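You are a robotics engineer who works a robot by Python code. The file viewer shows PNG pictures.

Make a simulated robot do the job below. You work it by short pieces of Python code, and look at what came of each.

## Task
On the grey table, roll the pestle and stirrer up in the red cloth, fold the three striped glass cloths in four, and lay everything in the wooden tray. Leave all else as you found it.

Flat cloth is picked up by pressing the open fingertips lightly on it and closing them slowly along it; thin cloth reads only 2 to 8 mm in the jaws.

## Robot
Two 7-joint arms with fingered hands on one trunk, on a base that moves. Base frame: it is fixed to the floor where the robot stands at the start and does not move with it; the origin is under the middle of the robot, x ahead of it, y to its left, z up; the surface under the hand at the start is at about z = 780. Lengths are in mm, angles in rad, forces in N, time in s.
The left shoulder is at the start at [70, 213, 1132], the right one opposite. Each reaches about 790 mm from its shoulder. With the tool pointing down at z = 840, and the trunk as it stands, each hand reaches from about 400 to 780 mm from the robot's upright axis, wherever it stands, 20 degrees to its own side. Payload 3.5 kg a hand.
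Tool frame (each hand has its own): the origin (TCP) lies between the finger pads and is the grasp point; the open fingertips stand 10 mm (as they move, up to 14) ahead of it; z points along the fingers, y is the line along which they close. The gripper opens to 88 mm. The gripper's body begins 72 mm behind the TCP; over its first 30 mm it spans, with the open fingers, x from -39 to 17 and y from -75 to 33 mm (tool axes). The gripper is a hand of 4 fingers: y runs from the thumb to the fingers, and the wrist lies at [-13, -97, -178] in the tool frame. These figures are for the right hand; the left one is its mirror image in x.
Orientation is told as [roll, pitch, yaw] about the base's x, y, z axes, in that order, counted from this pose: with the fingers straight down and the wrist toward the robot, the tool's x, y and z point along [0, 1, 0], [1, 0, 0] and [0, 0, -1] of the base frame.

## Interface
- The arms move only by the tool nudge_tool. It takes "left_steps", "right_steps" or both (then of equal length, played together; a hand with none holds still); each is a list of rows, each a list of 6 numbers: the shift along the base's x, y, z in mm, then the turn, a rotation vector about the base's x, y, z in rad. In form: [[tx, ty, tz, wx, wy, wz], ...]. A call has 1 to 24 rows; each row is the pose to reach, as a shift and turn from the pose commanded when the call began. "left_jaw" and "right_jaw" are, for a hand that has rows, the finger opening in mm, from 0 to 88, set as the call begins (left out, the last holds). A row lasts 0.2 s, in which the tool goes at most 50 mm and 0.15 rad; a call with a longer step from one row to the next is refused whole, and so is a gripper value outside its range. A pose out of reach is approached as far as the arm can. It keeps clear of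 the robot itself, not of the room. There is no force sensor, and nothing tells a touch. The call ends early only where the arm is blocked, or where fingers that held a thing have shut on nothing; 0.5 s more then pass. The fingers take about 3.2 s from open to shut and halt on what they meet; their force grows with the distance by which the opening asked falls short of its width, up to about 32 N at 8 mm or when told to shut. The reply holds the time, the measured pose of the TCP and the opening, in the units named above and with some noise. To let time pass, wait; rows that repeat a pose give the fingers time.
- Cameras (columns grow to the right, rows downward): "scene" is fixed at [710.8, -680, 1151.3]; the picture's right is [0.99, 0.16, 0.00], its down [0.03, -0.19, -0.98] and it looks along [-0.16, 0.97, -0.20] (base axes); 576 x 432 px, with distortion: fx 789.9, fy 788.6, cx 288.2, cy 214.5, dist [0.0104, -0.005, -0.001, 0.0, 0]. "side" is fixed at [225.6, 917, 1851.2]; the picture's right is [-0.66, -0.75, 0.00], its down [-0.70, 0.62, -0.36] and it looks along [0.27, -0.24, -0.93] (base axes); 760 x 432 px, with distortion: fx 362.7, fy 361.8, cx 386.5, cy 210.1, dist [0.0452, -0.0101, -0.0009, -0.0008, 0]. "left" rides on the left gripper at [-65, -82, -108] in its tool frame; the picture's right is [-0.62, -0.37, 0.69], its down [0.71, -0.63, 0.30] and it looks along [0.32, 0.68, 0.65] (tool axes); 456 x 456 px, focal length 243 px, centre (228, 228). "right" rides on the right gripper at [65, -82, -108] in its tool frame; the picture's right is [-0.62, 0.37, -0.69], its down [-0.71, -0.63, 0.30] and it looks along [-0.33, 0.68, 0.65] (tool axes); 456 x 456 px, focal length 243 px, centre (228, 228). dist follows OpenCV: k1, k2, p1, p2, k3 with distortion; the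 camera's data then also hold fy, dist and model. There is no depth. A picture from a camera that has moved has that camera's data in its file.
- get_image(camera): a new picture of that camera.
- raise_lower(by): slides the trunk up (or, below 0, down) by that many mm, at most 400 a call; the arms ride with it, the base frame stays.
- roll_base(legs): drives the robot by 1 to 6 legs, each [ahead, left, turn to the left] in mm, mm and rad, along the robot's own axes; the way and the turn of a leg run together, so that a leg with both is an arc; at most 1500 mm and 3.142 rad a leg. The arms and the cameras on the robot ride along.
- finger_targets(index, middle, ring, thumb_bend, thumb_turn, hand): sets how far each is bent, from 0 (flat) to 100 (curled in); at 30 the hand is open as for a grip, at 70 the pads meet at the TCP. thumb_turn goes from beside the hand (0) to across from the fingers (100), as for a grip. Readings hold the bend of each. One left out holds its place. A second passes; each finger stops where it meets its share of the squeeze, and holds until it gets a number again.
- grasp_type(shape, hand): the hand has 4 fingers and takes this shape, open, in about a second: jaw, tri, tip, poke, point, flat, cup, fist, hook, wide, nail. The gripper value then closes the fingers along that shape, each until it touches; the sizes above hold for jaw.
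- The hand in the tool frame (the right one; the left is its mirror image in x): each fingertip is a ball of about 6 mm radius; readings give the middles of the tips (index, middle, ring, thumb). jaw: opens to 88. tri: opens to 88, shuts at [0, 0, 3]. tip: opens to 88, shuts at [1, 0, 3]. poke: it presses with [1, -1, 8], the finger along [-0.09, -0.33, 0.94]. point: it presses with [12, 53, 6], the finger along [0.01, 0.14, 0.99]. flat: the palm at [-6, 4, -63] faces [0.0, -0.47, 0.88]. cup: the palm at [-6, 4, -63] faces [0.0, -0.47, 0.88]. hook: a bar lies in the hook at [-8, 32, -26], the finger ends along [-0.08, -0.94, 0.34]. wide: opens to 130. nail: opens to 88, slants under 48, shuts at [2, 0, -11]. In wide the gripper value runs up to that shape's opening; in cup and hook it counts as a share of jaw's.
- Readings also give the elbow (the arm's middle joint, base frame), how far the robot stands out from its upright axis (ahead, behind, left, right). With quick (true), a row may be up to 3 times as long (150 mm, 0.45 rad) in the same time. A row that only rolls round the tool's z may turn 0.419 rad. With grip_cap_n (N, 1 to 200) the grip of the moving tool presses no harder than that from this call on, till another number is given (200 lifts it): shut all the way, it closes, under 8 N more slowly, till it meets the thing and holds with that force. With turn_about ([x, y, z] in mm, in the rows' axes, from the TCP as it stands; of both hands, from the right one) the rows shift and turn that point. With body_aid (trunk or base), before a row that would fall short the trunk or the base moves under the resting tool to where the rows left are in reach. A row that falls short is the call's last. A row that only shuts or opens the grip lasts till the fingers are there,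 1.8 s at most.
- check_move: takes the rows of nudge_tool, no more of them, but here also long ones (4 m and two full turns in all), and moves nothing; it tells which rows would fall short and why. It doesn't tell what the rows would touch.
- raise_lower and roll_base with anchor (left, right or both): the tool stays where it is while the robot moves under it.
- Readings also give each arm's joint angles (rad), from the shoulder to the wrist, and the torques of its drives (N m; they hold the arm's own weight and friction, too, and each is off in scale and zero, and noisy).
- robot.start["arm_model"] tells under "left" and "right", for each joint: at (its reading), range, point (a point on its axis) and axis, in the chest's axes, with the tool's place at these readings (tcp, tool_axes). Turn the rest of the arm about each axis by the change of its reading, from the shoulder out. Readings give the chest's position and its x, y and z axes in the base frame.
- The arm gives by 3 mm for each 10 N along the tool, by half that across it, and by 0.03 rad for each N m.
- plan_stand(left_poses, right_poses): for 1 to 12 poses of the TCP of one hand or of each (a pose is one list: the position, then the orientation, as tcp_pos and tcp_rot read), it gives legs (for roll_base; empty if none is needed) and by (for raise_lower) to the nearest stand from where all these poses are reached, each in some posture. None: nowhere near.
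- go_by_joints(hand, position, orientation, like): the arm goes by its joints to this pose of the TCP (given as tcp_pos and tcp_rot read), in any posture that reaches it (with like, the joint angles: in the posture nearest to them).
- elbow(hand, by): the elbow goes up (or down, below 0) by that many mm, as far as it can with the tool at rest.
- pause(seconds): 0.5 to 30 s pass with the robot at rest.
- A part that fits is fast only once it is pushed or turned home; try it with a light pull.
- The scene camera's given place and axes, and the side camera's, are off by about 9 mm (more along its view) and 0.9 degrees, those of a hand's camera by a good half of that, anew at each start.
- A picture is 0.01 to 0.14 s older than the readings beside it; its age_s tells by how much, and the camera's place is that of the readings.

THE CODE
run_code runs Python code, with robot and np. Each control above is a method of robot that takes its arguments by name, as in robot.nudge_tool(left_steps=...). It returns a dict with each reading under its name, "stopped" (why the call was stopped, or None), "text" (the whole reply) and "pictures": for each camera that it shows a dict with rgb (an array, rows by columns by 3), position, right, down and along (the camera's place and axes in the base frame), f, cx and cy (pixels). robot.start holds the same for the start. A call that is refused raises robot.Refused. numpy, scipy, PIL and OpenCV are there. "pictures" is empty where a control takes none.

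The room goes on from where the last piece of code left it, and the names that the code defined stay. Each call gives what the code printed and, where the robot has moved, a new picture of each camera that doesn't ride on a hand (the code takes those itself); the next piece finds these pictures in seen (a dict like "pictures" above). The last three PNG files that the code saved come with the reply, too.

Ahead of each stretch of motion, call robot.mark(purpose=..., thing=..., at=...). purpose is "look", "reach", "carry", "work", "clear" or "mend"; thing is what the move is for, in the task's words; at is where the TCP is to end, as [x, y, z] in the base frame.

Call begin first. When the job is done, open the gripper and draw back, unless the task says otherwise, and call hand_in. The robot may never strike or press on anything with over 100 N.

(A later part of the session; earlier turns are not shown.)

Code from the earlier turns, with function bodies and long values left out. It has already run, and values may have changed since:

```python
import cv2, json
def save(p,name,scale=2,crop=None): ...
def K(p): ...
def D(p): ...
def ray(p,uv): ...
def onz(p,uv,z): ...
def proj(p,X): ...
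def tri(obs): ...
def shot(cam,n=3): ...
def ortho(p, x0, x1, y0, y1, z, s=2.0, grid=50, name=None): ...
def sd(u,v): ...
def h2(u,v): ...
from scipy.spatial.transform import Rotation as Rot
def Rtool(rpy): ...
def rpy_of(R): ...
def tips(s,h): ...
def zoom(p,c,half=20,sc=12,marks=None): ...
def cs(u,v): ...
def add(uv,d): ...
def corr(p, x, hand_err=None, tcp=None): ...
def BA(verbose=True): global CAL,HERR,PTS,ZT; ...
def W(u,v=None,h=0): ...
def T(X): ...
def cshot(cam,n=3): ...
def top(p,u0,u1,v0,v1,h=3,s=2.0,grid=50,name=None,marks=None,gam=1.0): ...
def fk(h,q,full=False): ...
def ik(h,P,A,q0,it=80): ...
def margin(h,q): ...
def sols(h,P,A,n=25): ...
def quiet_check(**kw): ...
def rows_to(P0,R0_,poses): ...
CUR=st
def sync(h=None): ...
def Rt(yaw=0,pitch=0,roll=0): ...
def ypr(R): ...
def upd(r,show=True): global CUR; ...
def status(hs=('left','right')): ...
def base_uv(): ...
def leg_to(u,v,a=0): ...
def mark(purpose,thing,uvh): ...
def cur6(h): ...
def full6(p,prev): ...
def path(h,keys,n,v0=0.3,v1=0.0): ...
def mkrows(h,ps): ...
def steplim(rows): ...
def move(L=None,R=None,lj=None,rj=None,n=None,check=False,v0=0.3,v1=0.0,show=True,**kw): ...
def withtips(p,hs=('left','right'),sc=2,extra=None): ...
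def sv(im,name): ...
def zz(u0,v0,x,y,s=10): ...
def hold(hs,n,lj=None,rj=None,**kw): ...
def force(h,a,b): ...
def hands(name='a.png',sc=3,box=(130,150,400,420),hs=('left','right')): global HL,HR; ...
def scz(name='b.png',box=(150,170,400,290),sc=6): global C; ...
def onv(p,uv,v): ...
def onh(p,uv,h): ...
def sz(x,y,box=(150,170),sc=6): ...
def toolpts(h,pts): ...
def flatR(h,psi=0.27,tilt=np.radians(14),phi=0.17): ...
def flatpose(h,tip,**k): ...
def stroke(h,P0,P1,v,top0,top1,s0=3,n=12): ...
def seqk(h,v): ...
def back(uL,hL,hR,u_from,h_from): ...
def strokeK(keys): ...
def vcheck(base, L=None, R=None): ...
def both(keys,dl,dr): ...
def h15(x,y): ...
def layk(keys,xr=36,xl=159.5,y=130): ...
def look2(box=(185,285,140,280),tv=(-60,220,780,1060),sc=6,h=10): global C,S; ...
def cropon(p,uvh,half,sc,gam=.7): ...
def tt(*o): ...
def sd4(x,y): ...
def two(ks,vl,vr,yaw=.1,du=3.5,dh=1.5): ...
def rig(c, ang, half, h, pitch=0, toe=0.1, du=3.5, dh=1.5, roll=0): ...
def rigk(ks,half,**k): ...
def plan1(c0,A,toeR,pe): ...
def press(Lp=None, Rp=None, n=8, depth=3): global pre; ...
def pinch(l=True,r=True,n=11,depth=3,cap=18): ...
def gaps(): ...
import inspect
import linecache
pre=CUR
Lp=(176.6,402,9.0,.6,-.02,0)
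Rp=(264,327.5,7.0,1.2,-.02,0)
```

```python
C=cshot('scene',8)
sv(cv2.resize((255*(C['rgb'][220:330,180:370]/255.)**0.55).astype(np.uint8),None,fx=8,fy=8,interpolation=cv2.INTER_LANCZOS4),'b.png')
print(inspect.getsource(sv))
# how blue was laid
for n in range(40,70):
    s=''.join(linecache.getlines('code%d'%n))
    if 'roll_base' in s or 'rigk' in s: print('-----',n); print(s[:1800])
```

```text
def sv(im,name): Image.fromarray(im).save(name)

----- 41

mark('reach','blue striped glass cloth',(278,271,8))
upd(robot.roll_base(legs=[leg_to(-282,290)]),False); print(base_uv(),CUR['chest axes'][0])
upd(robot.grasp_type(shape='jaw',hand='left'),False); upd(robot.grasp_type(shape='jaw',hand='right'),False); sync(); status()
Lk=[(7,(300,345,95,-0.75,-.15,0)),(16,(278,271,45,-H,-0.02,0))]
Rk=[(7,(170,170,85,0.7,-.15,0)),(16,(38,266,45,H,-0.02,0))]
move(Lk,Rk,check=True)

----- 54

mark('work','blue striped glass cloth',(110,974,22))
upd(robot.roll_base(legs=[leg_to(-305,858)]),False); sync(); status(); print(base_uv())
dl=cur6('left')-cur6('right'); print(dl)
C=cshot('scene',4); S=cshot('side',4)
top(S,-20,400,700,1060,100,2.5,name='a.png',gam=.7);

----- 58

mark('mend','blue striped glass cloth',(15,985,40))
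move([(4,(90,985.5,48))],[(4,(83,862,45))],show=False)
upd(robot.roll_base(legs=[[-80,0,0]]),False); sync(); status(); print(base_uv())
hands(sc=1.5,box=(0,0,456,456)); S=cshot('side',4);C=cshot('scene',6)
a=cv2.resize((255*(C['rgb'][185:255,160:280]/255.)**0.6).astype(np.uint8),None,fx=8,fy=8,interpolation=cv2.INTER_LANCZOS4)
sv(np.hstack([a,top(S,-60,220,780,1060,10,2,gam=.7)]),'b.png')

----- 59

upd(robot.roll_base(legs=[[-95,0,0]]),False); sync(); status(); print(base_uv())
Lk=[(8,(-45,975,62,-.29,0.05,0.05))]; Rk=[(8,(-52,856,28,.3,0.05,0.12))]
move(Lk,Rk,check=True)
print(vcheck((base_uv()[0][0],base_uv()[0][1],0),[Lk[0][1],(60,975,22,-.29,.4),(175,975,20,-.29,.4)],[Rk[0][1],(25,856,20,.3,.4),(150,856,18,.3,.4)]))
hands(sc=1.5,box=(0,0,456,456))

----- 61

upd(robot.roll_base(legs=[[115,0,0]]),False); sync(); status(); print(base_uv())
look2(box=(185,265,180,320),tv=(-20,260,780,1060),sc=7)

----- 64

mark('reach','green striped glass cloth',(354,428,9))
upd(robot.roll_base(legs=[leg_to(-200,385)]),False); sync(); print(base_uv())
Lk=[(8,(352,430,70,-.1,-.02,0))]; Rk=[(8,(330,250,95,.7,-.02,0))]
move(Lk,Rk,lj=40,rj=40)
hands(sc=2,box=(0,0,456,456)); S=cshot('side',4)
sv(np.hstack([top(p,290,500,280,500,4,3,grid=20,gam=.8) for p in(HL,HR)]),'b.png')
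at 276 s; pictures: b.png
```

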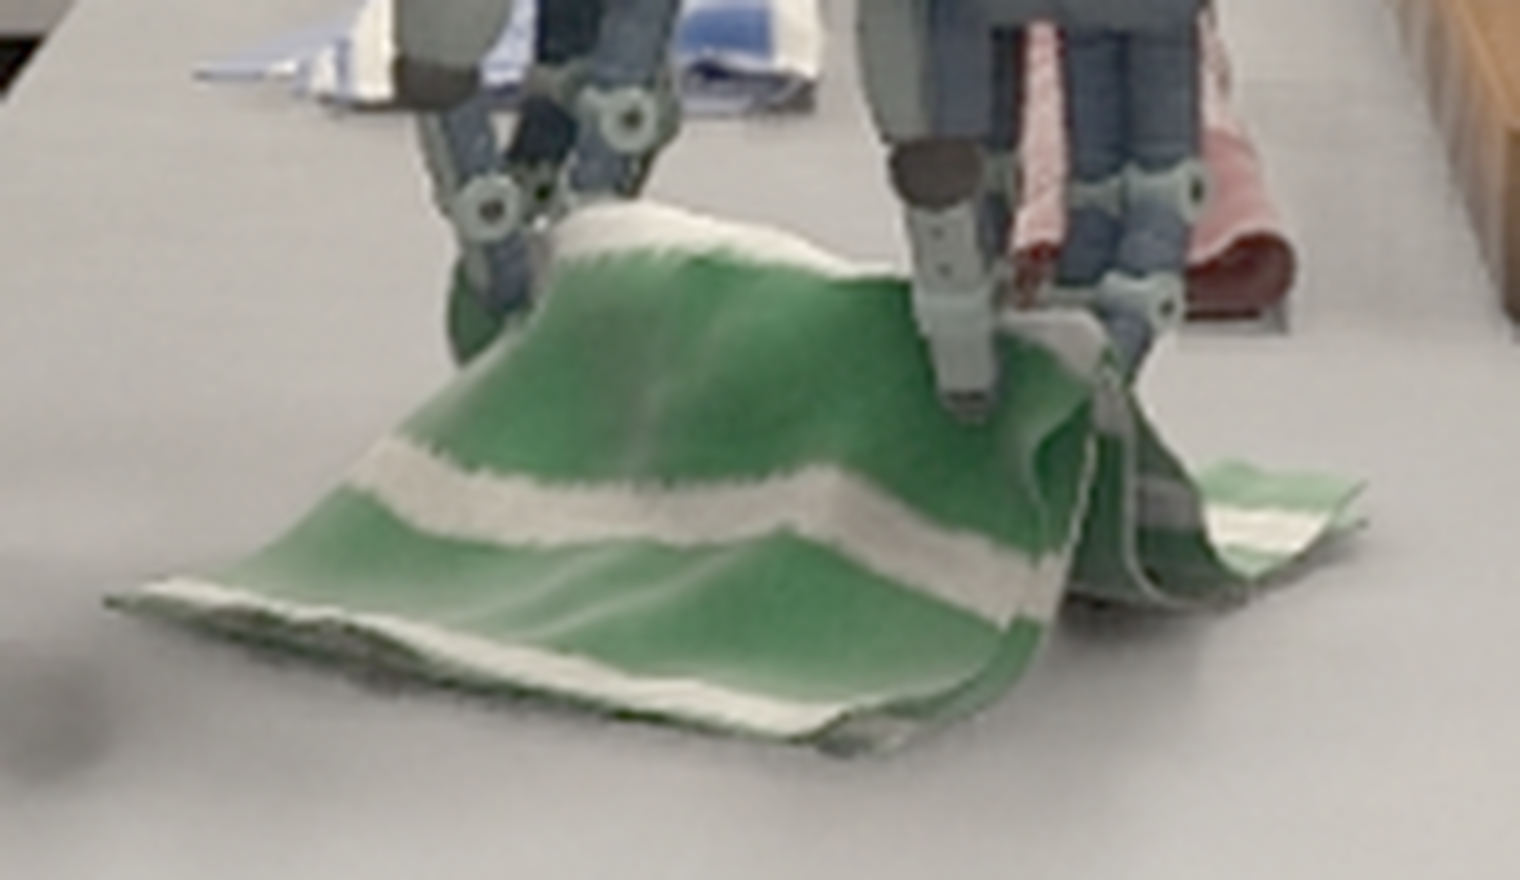

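```python
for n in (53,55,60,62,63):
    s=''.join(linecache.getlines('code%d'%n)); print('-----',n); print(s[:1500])
ks=[(6,(218,364),.88,125,-.02),(13,(185,372),.45,165,0),(21,(135,378),0,165,0)]
Lk,Rk=rigk(ks,60.5,toe=.3); move(Lk,Rk,check=True)
for h_,p_,u_ in((25,.45,-45),(22,.45,60),(22,.45,140),(22,.6,-45),(22,.6,100)):
    l_,r_=rig((u_,690),0,60.5,h_,p_,toe=.3); print(h_,p_,u_,vcheck((-490,690,0),[l_],[r_])[:200])
```

```text
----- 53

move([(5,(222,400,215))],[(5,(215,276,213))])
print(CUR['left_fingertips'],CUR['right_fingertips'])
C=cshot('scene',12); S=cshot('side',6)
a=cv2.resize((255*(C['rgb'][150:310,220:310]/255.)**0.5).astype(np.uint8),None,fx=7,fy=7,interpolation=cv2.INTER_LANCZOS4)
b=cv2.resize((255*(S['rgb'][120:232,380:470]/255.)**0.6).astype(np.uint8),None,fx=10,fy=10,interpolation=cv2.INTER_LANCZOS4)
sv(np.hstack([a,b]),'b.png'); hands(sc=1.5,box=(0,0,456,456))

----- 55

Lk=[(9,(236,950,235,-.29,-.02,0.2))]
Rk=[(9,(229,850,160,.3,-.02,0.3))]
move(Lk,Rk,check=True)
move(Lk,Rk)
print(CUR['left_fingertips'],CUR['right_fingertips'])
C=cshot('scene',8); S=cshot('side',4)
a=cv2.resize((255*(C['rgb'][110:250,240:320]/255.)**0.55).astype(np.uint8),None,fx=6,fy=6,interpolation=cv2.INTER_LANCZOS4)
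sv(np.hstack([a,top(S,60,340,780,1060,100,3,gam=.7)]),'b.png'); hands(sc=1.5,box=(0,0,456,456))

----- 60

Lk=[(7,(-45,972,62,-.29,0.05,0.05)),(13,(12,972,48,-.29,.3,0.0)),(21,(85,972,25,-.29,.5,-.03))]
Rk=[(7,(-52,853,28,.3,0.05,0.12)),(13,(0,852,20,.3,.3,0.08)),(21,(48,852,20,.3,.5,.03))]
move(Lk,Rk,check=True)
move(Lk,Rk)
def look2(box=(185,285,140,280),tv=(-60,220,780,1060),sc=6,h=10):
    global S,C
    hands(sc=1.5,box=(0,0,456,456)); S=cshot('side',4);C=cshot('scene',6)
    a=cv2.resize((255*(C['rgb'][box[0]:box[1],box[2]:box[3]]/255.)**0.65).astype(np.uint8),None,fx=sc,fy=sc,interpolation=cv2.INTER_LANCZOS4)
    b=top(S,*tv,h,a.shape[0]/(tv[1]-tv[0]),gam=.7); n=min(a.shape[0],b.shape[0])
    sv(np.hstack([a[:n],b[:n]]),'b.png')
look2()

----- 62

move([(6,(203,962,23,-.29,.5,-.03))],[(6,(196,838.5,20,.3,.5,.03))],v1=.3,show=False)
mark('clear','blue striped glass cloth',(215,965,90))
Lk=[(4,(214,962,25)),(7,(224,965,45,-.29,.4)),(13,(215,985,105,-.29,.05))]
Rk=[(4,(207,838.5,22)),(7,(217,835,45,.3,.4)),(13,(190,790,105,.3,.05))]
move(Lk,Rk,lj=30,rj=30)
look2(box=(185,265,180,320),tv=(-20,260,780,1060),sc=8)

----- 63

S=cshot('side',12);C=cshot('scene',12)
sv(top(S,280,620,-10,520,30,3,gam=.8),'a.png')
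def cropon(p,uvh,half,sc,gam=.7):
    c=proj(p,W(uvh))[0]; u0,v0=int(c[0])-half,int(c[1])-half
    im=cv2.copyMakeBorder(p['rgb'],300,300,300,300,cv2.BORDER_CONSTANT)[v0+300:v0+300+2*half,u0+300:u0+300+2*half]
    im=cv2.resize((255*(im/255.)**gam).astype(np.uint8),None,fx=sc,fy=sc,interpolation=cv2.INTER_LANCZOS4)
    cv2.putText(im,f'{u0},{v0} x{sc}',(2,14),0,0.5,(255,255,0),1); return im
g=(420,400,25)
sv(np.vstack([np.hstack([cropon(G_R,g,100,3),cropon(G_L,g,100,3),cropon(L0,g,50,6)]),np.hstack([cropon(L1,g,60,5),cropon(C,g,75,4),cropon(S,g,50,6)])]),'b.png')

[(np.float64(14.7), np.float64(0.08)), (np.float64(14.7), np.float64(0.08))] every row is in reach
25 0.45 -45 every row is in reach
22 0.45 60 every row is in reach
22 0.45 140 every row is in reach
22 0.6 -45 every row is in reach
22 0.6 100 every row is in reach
at 276 s; pictures: scene, side
```

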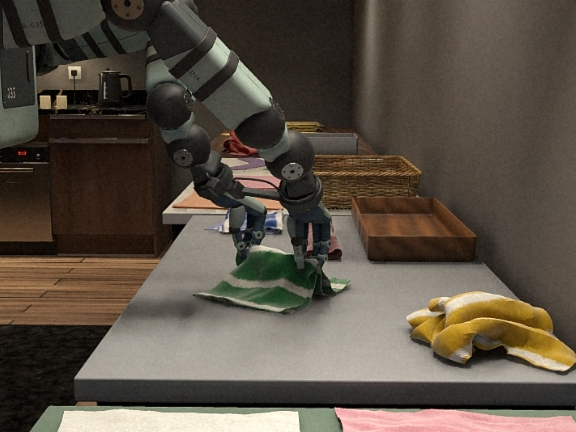

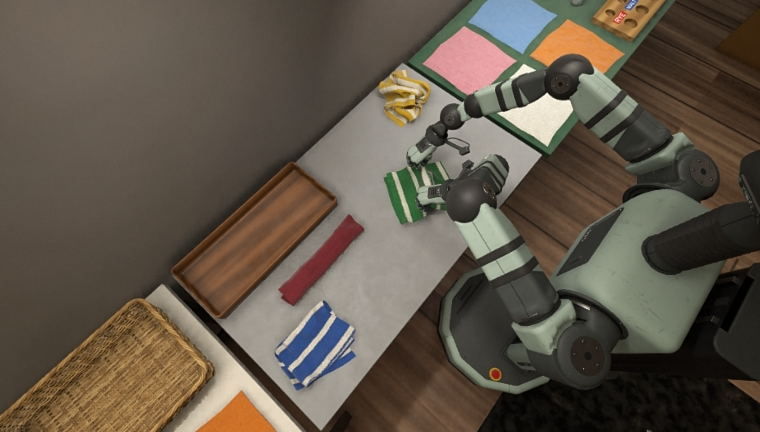

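```python
move(Lk,Rk); gaps()
C=cshot('scene',8); S=cshot('side',4); hands(sc=1.5,box=(0,0,456,456))
a=cv2.resize((255*(C['rgb'][160:310,150:290]/255.)**0.55).astype(np.uint8),None,fx=6,fy=6,interpolation=cv2.INTER_LANCZOS4)
sv(a,'b.png')
```

```text
t280.6 L uvh [137.6 438.5 165.9] err [-0.9 -0.  -0.6] ypr [-0.3  0.   0. ] open 0.0 q [ 2.26  0.3   0.87  2.21  0.77  0.37 -0.1 ] tiph [162.4 162.  165.8 163.1]
t280.6 R uvh [131.9 317.1 163.1] err [ 0.4 -0.4 -0.4] ypr [0.31 0.   0.  ] open 0.0 q [ 2.49  0.04  0.52  2.26  0.34  0.35 -0.01] tiph [160.2 160.  163.1 160.3]
left [[-6.3, 2.6, 3.5], [6.3, 1.9, 3.9], [23.0, 0.2, 0.1], [-0.9, -10.1, 2.8]] gap [13.8 14. ]
right [[5.5, -1.1, 2.9], [-10.7, 0.0, 3.1], [-23.7, -0.8, 0.0], [-0.7, -13.0, 2.8]] gap [13.4 16.4]
at 281 s; pictures: scene, side, a.png, b.png
```

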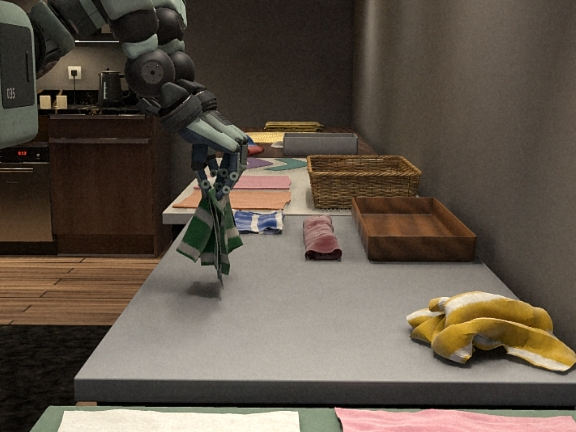

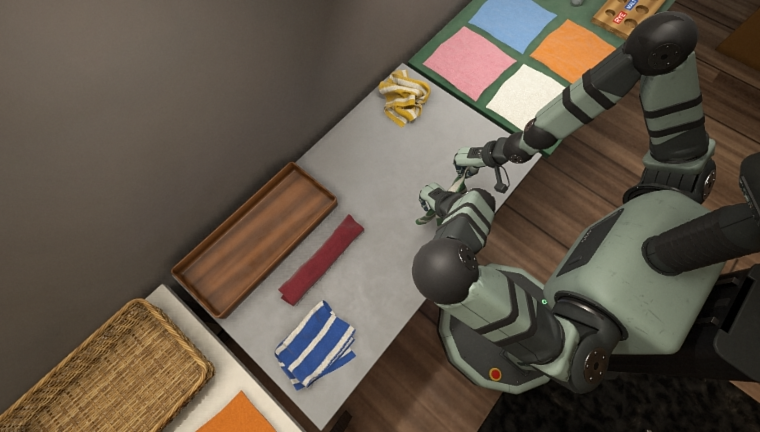

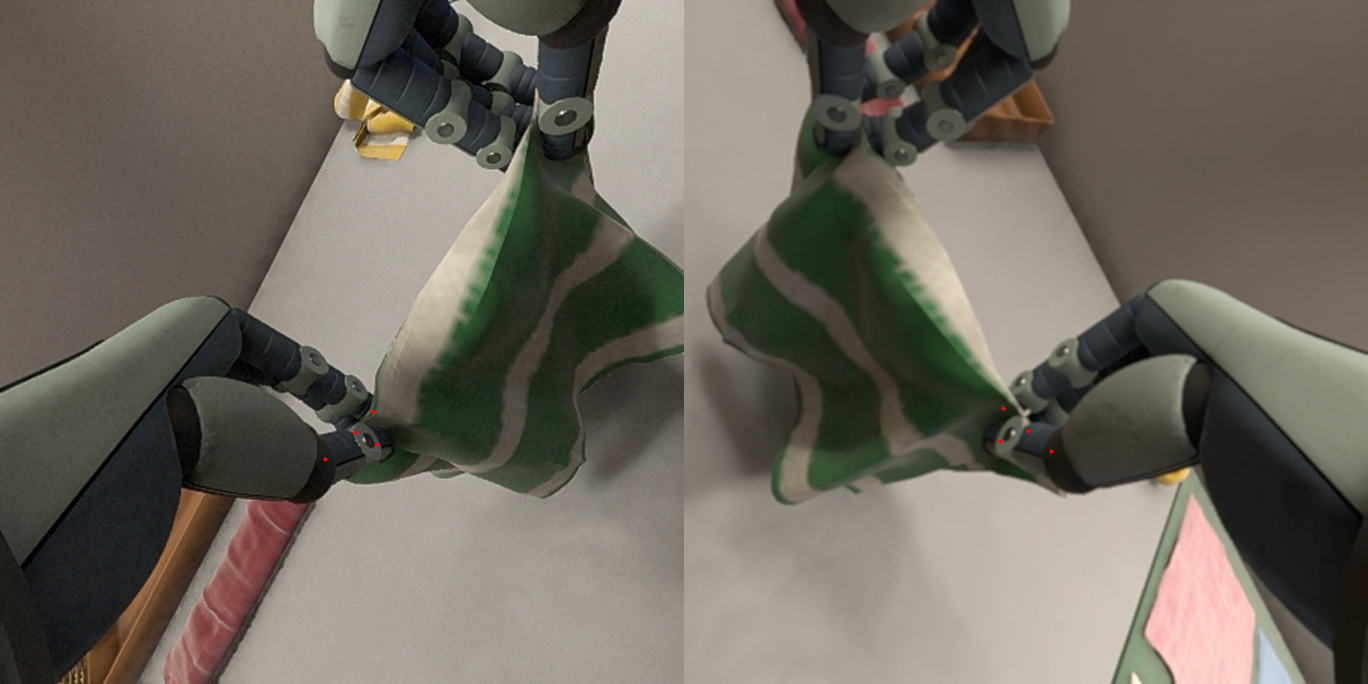

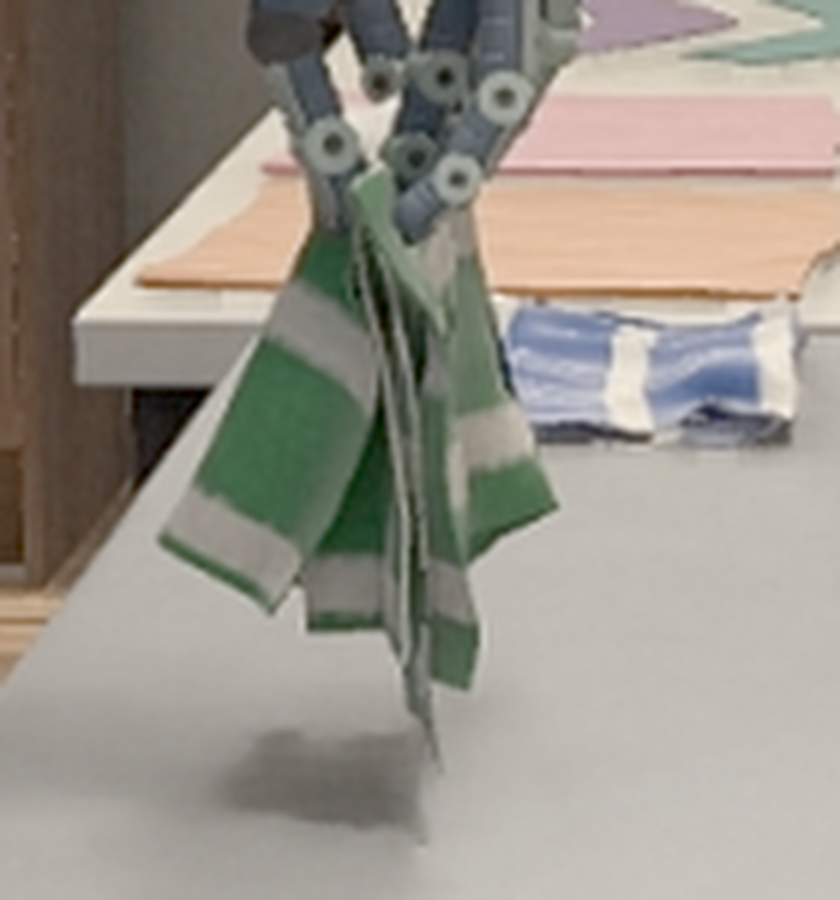

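```python
for xy in[(435,770),(470,688),(275,610),(160,540),(558,510),(310,630),(370,170),(445,335)]:
    print(xy,[onv(C,sz(*xy,box=(150,160)),v) for v in(295,330,400,450)])
S=cshot('side',10)
a=cv2.resize((255*(S['rgb'][140:235,405:490]/255.)**0.6).astype(np.uint8),None,fx=10,fy=10,interpolation=cv2.INTER_LANCZOS4)
sv(a,'b.png')
sv(np.hstack([cv2.resize((255*(cshot(h,6)['rgb'][40:350,x0:x0+260]/255.)**0.6).astype(np.uint8),None,fx=3,fy=3,interpolation=cv2.INTER_CUBIC) for h,x0 in(('left',196),('right',0))]),'a.png')
```

```text
(435, 770) [array([142.1, 295. ,  23.9]), array([138.7, 330. ,  14.1]), array([132. , 400. ,  -5.5]), array([127.3, 450. , -19.6])]
(470, 688) [array([151.1, 295. ,  45.1]), array([148. , 330. ,  35.9]), array([141.8, 400. ,  17.6]), array([137.5, 450. ,   4.5])]
(275, 610) [array([102.9, 295. ,  64.8]), array([ 98.3, 330. ,  56.3]), array([ 89.2, 400. ,  39.1]), array([ 82.7, 450. ,  26.9])]
(160, 540) [array([ 74.7, 295. ,  82.5]), array([ 69.3, 330. ,  74.5]), array([ 58.5, 400. ,  58.4]), array([ 50.8, 450. ,  46.9])]
(558, 510) [array([173.3, 295. ,  90.6]), array([170.9, 330. ,  82.8]), array([166.1, 400. ,  67.3]), array([162.7, 450. ,  56.2])]
(310, 630) [array([111.5, 295. ,  59.8]), array([107.2, 330. ,  51. ]), array([ 98.6, 400. ,  33.6]), array([ 92.5, 450. ,  21.1])]
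(370, 170) [array([128.1, 295. , 175.4]), array([124.3, 330. , 170.2]), array([116.8, 400. , 159.8]), array([111.4, 450. , 152.4])]
(445, 335) [array([145.9, 295. , 134.5]), array([142.7, 330. , 128.1]), array([136.2, 400. , 115.2]), array([131.6, 450. , 106. ])]
at 281 s; pictures: b.png, a.png
```

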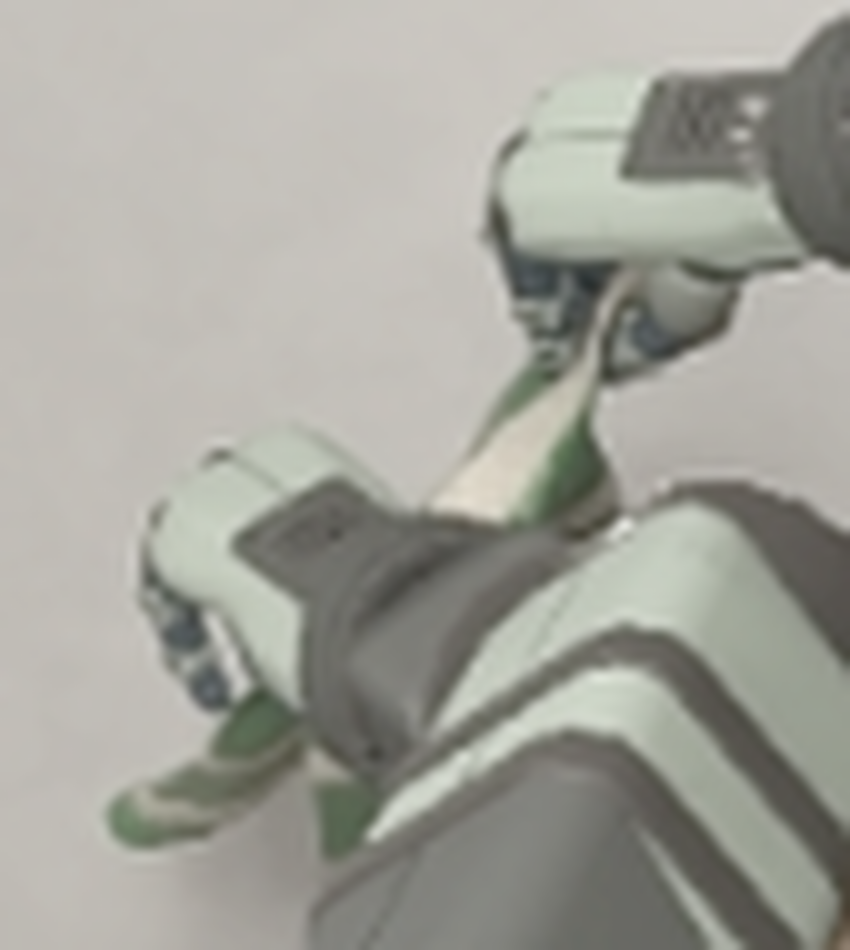

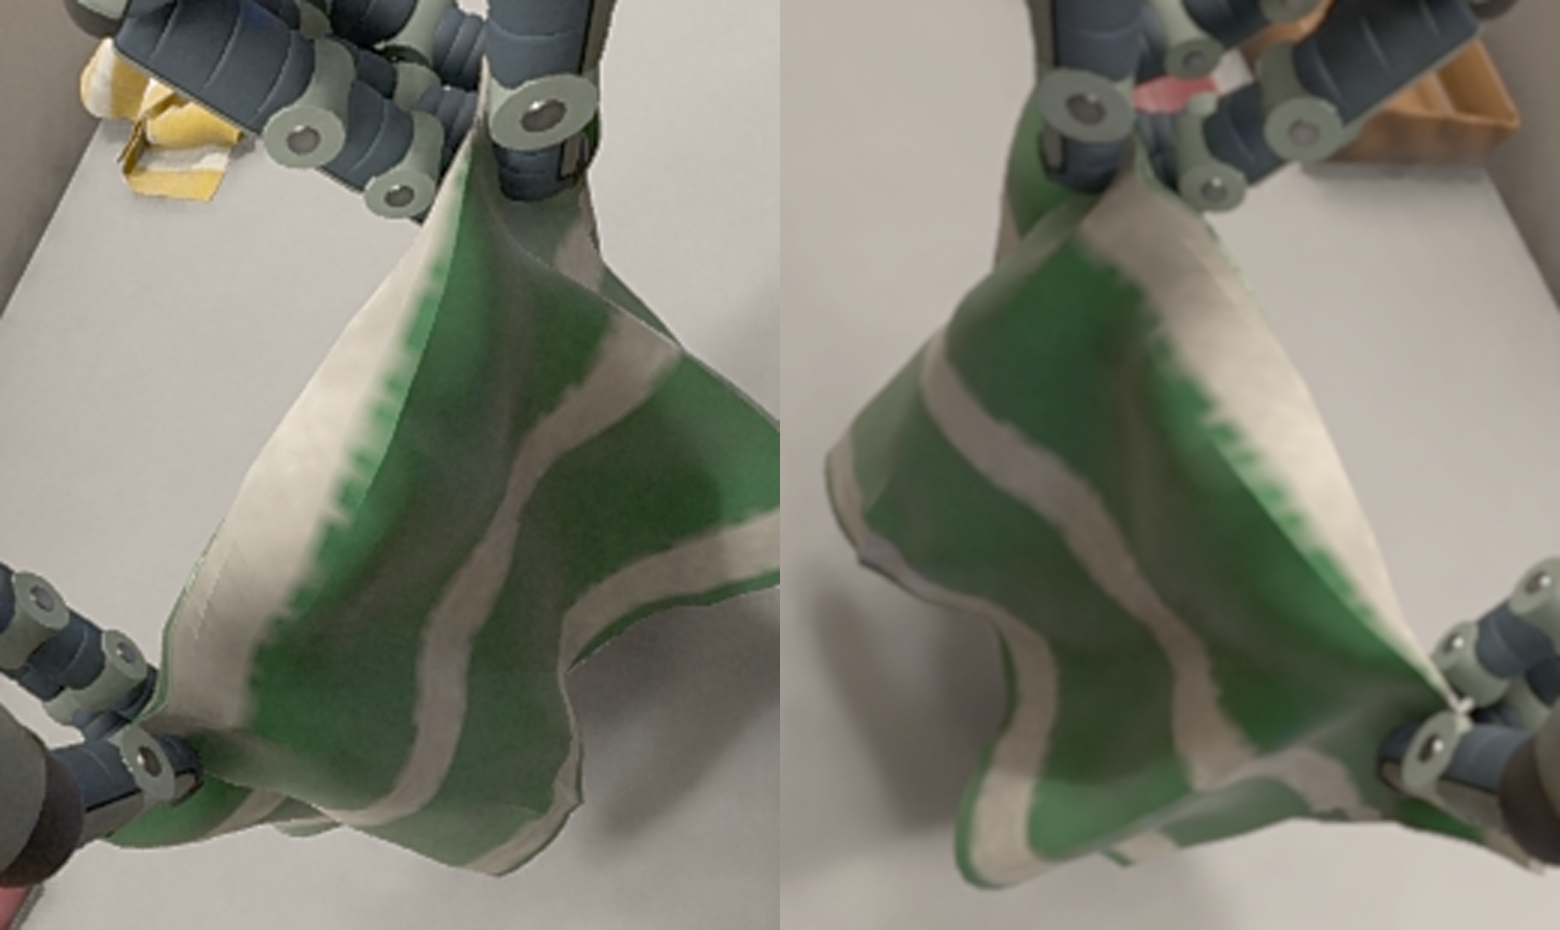

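```python
mark('work','green striped glass cloth',(215,630,20))
upd(robot.roll_base(legs=[leg_to(-492,685)]),False); sync(); status(); print(base_uv()); gaps()
C=cshot('scene',8); S=cshot('side',4); hands(sc=1.5,box=(0,0,456,456))
a=cv2.resize((255*(C['rgb'][130:290,110:250]/255.)**0.55).astype(np.uint8),None,fx=6,fy=6,interpolation=cv2.INTER_LANCZOS4)
sv(a,'b.png')
```

```text
t283.9 L uvh [-42.2 737.2 167.4] err [0. 0. 0.] ypr [-0.29  0.   -0.  ] open 0.0 q [ 2.29  0.3   0.88  2.29  0.8   0.4  -0.02] tiph [163.9 163.5 167.3 164.6]
t283.9 R uvh [-47.3 614.9 164.5] err [0. 0. 0.] ypr [0.32 0.   0.  ] open 0.0 q [2.53 0.03 0.54 2.33 0.36 0.39 0.04] tiph [161.6 161.4 164.5 161.7]
(array([-494.4,  676.5]), 0.011, 1186.1)
left [[-6.3, 2.6, 3.5], [6.3, 1.9, 3.9], [23.0, 0.2, 0.1], [-0.9, -10.1, 2.8]] gap [13.8 14. ]
right [[5.5, -1.1, 2.9], [-10.7, 0.0, 3.1], [-23.7, -0.8, 0.0], [-0.2, -11.8, 2.8]] gap [12.1 15.8]
at 287 s; pictures: scene, side, a.png, b.png
```

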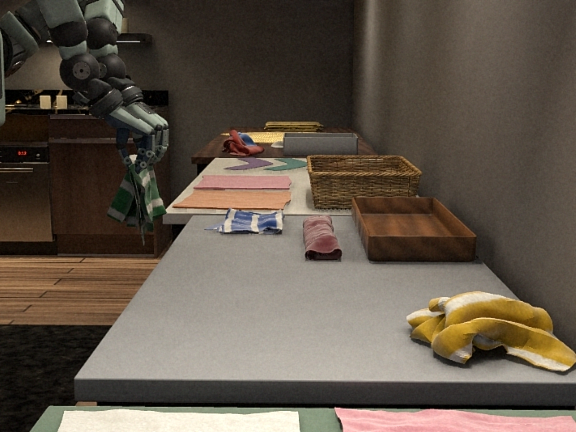

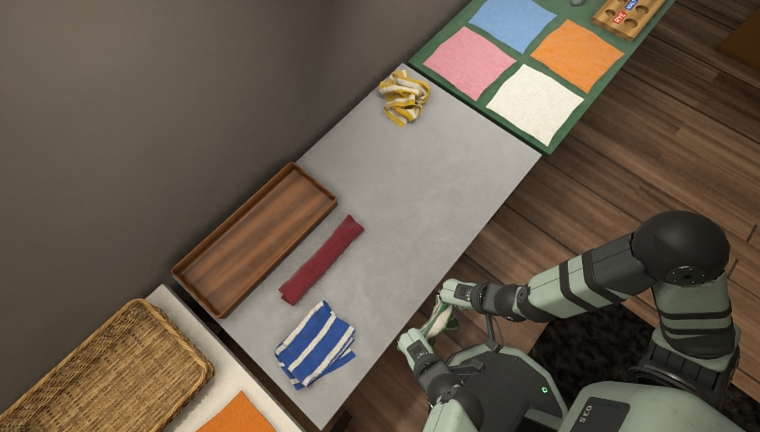

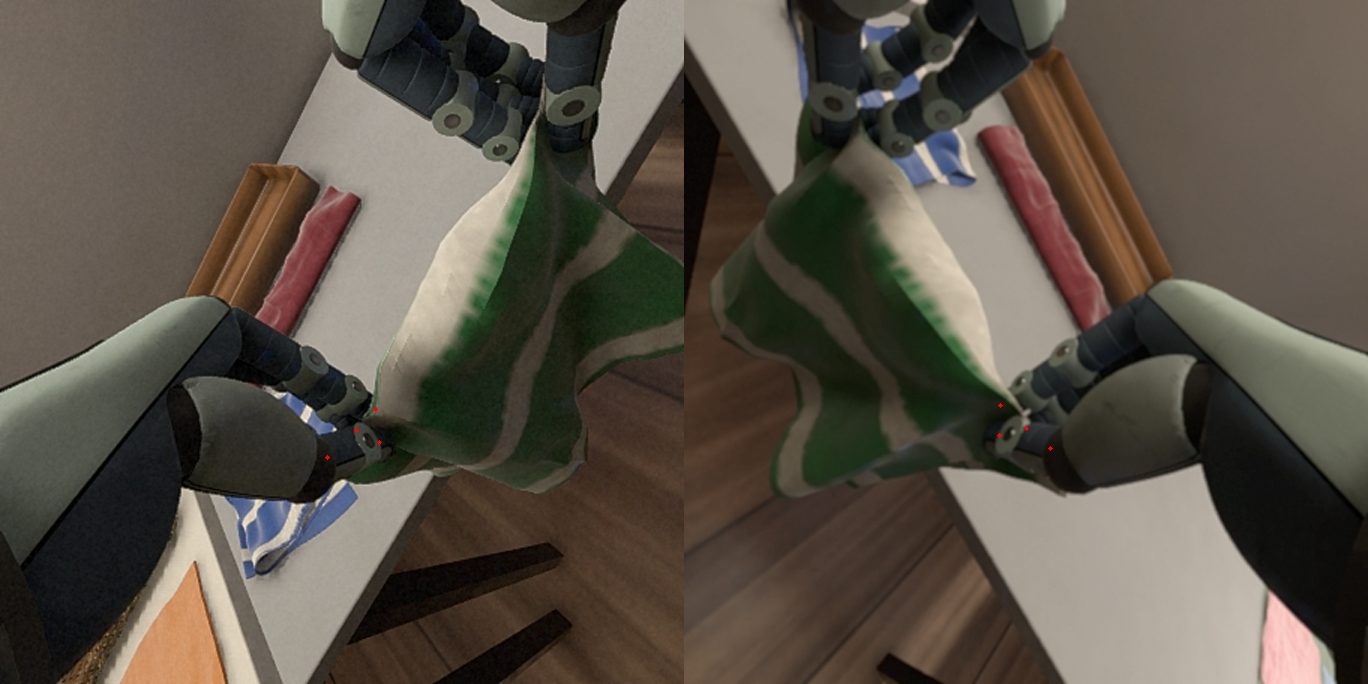

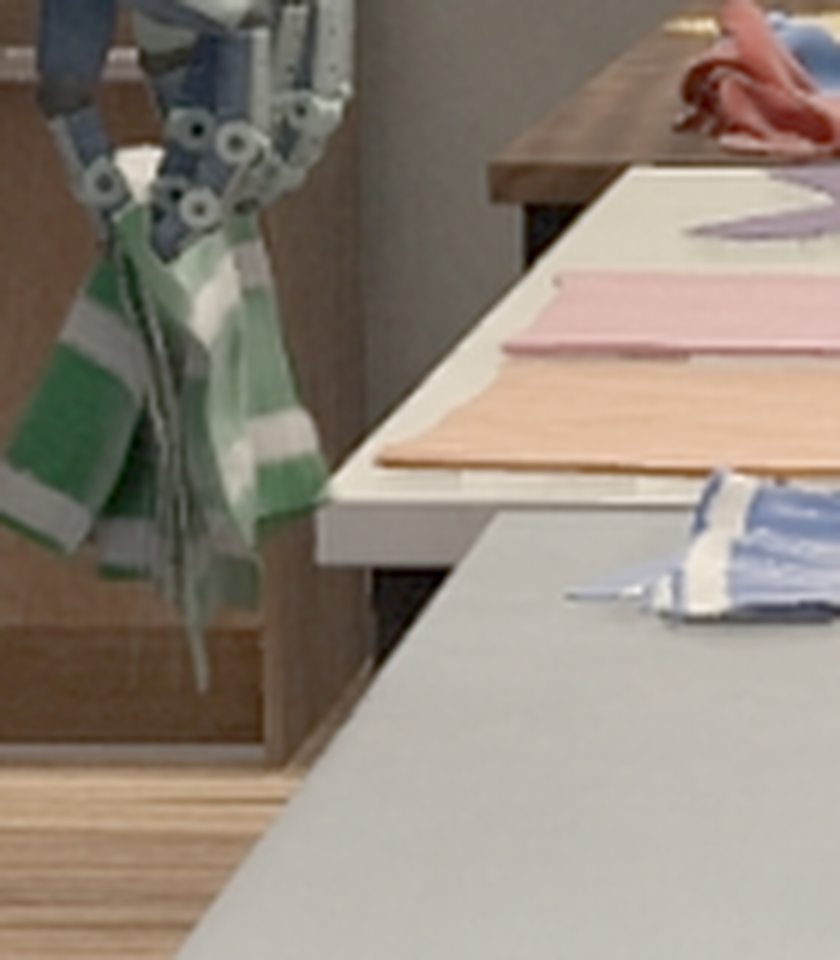

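```python
vc=676
ks=[(8,(-57,vc),0,55,.1),(11,(-42,vc),0,25,.27),(17,(25,vc),0,20,.5),(24,(105,vc),0,20,.5)]
Lk,Rk=rigk(ks,61.5,toe=.3); move(Lk,Rk,check=True)
move(Lk,Rk); gaps()
look2(box=(195,300,110,270),tv=(-80,200,540,820),sc=6)
```

```text
[(np.float64(17.3), np.float64(0.066)), (np.float64(17.3), np.float64(0.067))] every row is in reach
t292.6 L uvh [116.2 739.4  25.5] err [7.7 1.9 4. ] ypr [-0.32  0.5  -0.04] open 0.0 q [ 1.66 -0.12  0.59  0.75  0.65 -0.62 -0.65] tiph [21.4 20.9 24.5 27.9]
t292.6 R uvh [117.7 615.7  28.3] err [16.2  1.2  9.8] ypr [0.33 0.44 0.04] open 0.0 q [ 1.79 -0.13  0.32  1.    0.25 -0.56 -0.3 ] tiph [25.8 25.1 27.2 30.8]
left [[-6.3, 2.6, 3.5], [6.3, 1.9, 3.9], [23.0, 0.2, 0.1], [-0.9, -10.1, 2.8]] gap [13.8 14. ]
right [[4.7, 0.3, 2.8], [-10.7, 0.0, 3.1], [-22.9, -1.0, 0.6], [-0.2, -11.8, 2.8]] gap [13.1 15.8]
at 294 s; pictures: scene, side, a.png, b.png
```

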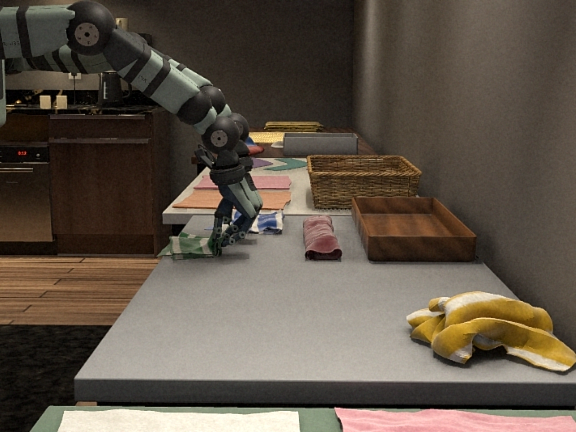

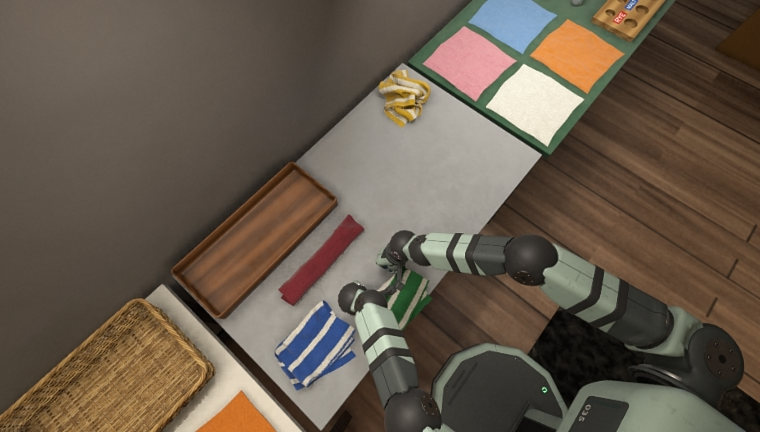

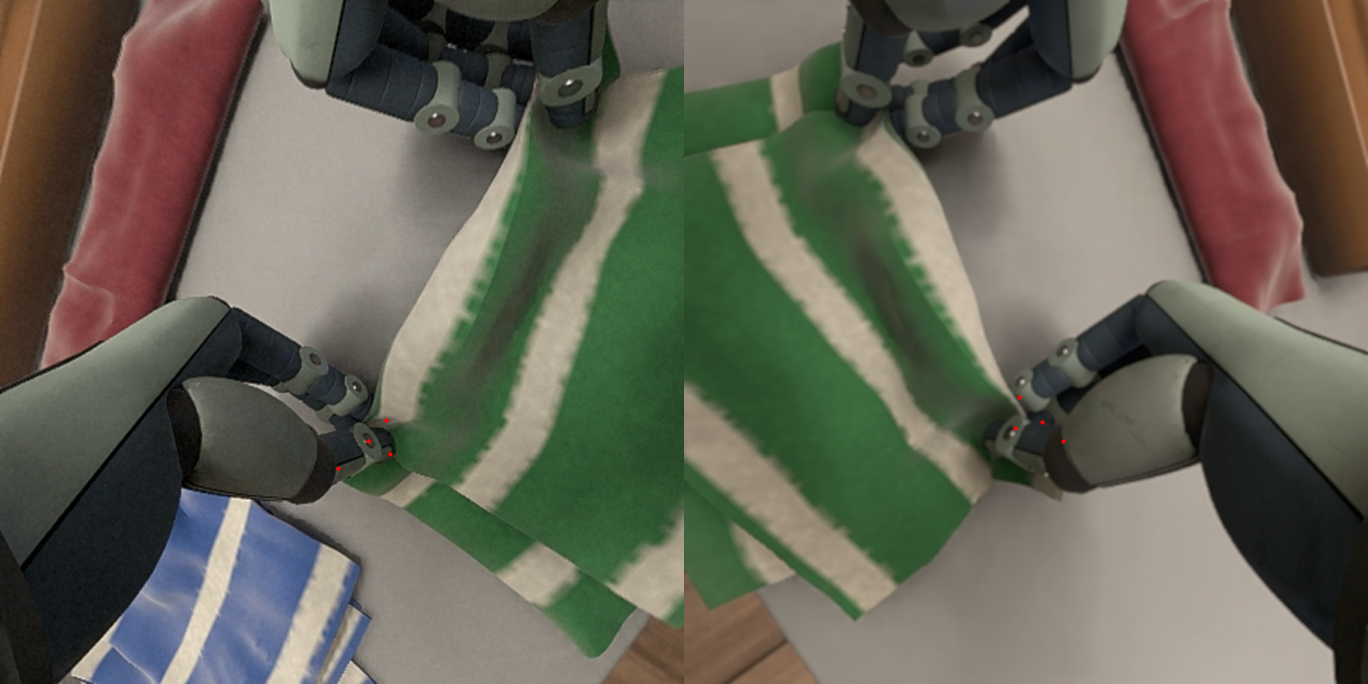

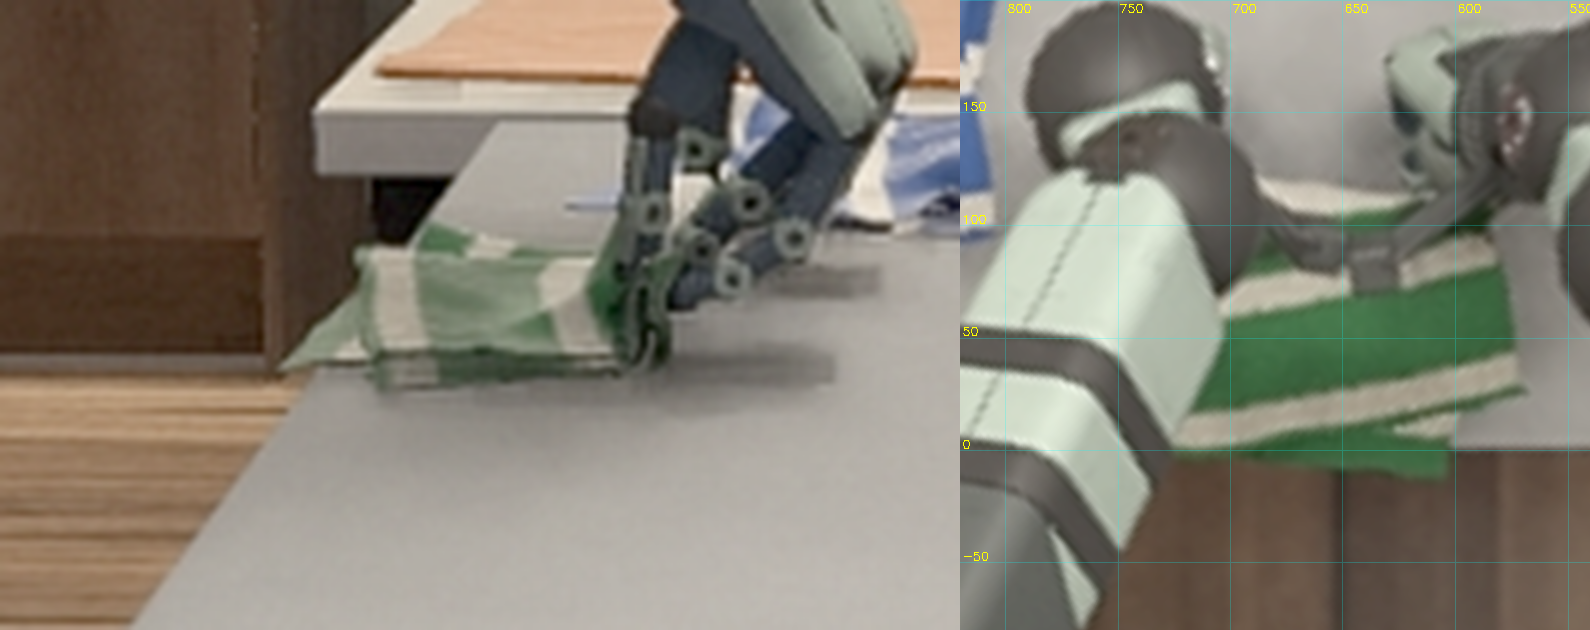

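```python
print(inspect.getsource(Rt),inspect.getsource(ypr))
def rig2(c,ang,half,h,pitch=0,toe=.3,du=3.5,dh=1.5):
    # as rig, but the toe-in is about each tool's own axis, so the cameras stay apart at any tilt
    l,r=rig(c,ang,half,h,pitch,toe,du,dh)
    e=lambda s:tuple(Rot.from_euler('ZYZ',[ang,pitch,s*toe]).as_euler('ZYX'))
    return l[:3]+e(-1),r[:3]+e(1)
def rigk2(ks,half,**k):
    P=[(t,rig2(c,a,half,h,p,**k)) for t,c,a,h,p in ks]; return [(t,p[0]) for t,p in P],[(t,p[1]) for t,p in P]
def camgap(l,r):
    a=W(l[:3])+Rt(*l[3:])@[-65,-82,-108]; b=W(r[:3])+Rt(*r[3:])@[65,-82,-108]; return round(float(np.linalg.norm(a-b)),1)
print([camgap(*rig((0,0),0,61.5,20,p,toe=.3)) for p in(0,.2,.35,.5)],[camgap(*rig2((0,0),0,61.5,20,p)) for p in(0,.5)])
Lk,Rk=rigk2([(5,(122,vc),0,22,.4)],61.5); print(Lk,Rk); move(Lk,Rk,check=True)
move(Lk,Rk); gaps()
upd(robot.roll_base(legs=[[85,0,0]]),False); sync(); status(); print(base_uv())
look2(box=(195,300,150,310),tv=(0,280,540,820),sc=6)
```

```text
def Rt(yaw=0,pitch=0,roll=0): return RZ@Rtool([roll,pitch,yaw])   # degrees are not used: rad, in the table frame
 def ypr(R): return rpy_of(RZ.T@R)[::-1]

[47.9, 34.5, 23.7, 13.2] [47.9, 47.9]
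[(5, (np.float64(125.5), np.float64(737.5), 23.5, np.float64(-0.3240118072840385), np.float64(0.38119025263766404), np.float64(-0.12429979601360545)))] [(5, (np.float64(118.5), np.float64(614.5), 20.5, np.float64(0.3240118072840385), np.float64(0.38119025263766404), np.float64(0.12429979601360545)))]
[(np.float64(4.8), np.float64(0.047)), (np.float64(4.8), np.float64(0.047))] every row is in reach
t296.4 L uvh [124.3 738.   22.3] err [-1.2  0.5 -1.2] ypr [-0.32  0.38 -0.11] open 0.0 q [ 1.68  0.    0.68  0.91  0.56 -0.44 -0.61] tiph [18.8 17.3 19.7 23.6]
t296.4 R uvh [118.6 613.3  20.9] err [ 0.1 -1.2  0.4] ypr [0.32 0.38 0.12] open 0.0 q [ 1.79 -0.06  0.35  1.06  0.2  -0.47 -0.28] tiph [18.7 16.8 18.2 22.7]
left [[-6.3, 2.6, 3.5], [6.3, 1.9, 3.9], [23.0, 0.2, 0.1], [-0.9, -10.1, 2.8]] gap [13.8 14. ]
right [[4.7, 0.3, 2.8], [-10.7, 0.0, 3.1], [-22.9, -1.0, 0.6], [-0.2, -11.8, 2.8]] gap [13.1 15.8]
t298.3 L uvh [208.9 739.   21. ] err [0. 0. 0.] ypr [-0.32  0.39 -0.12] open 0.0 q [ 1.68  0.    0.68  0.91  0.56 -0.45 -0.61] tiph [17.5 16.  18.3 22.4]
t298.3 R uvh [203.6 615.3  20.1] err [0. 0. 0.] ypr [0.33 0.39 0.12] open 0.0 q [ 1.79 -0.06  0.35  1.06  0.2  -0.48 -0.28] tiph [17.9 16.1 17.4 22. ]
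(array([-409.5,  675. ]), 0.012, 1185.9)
at 299 s; pictures: scene, side, a.png, b.png
```

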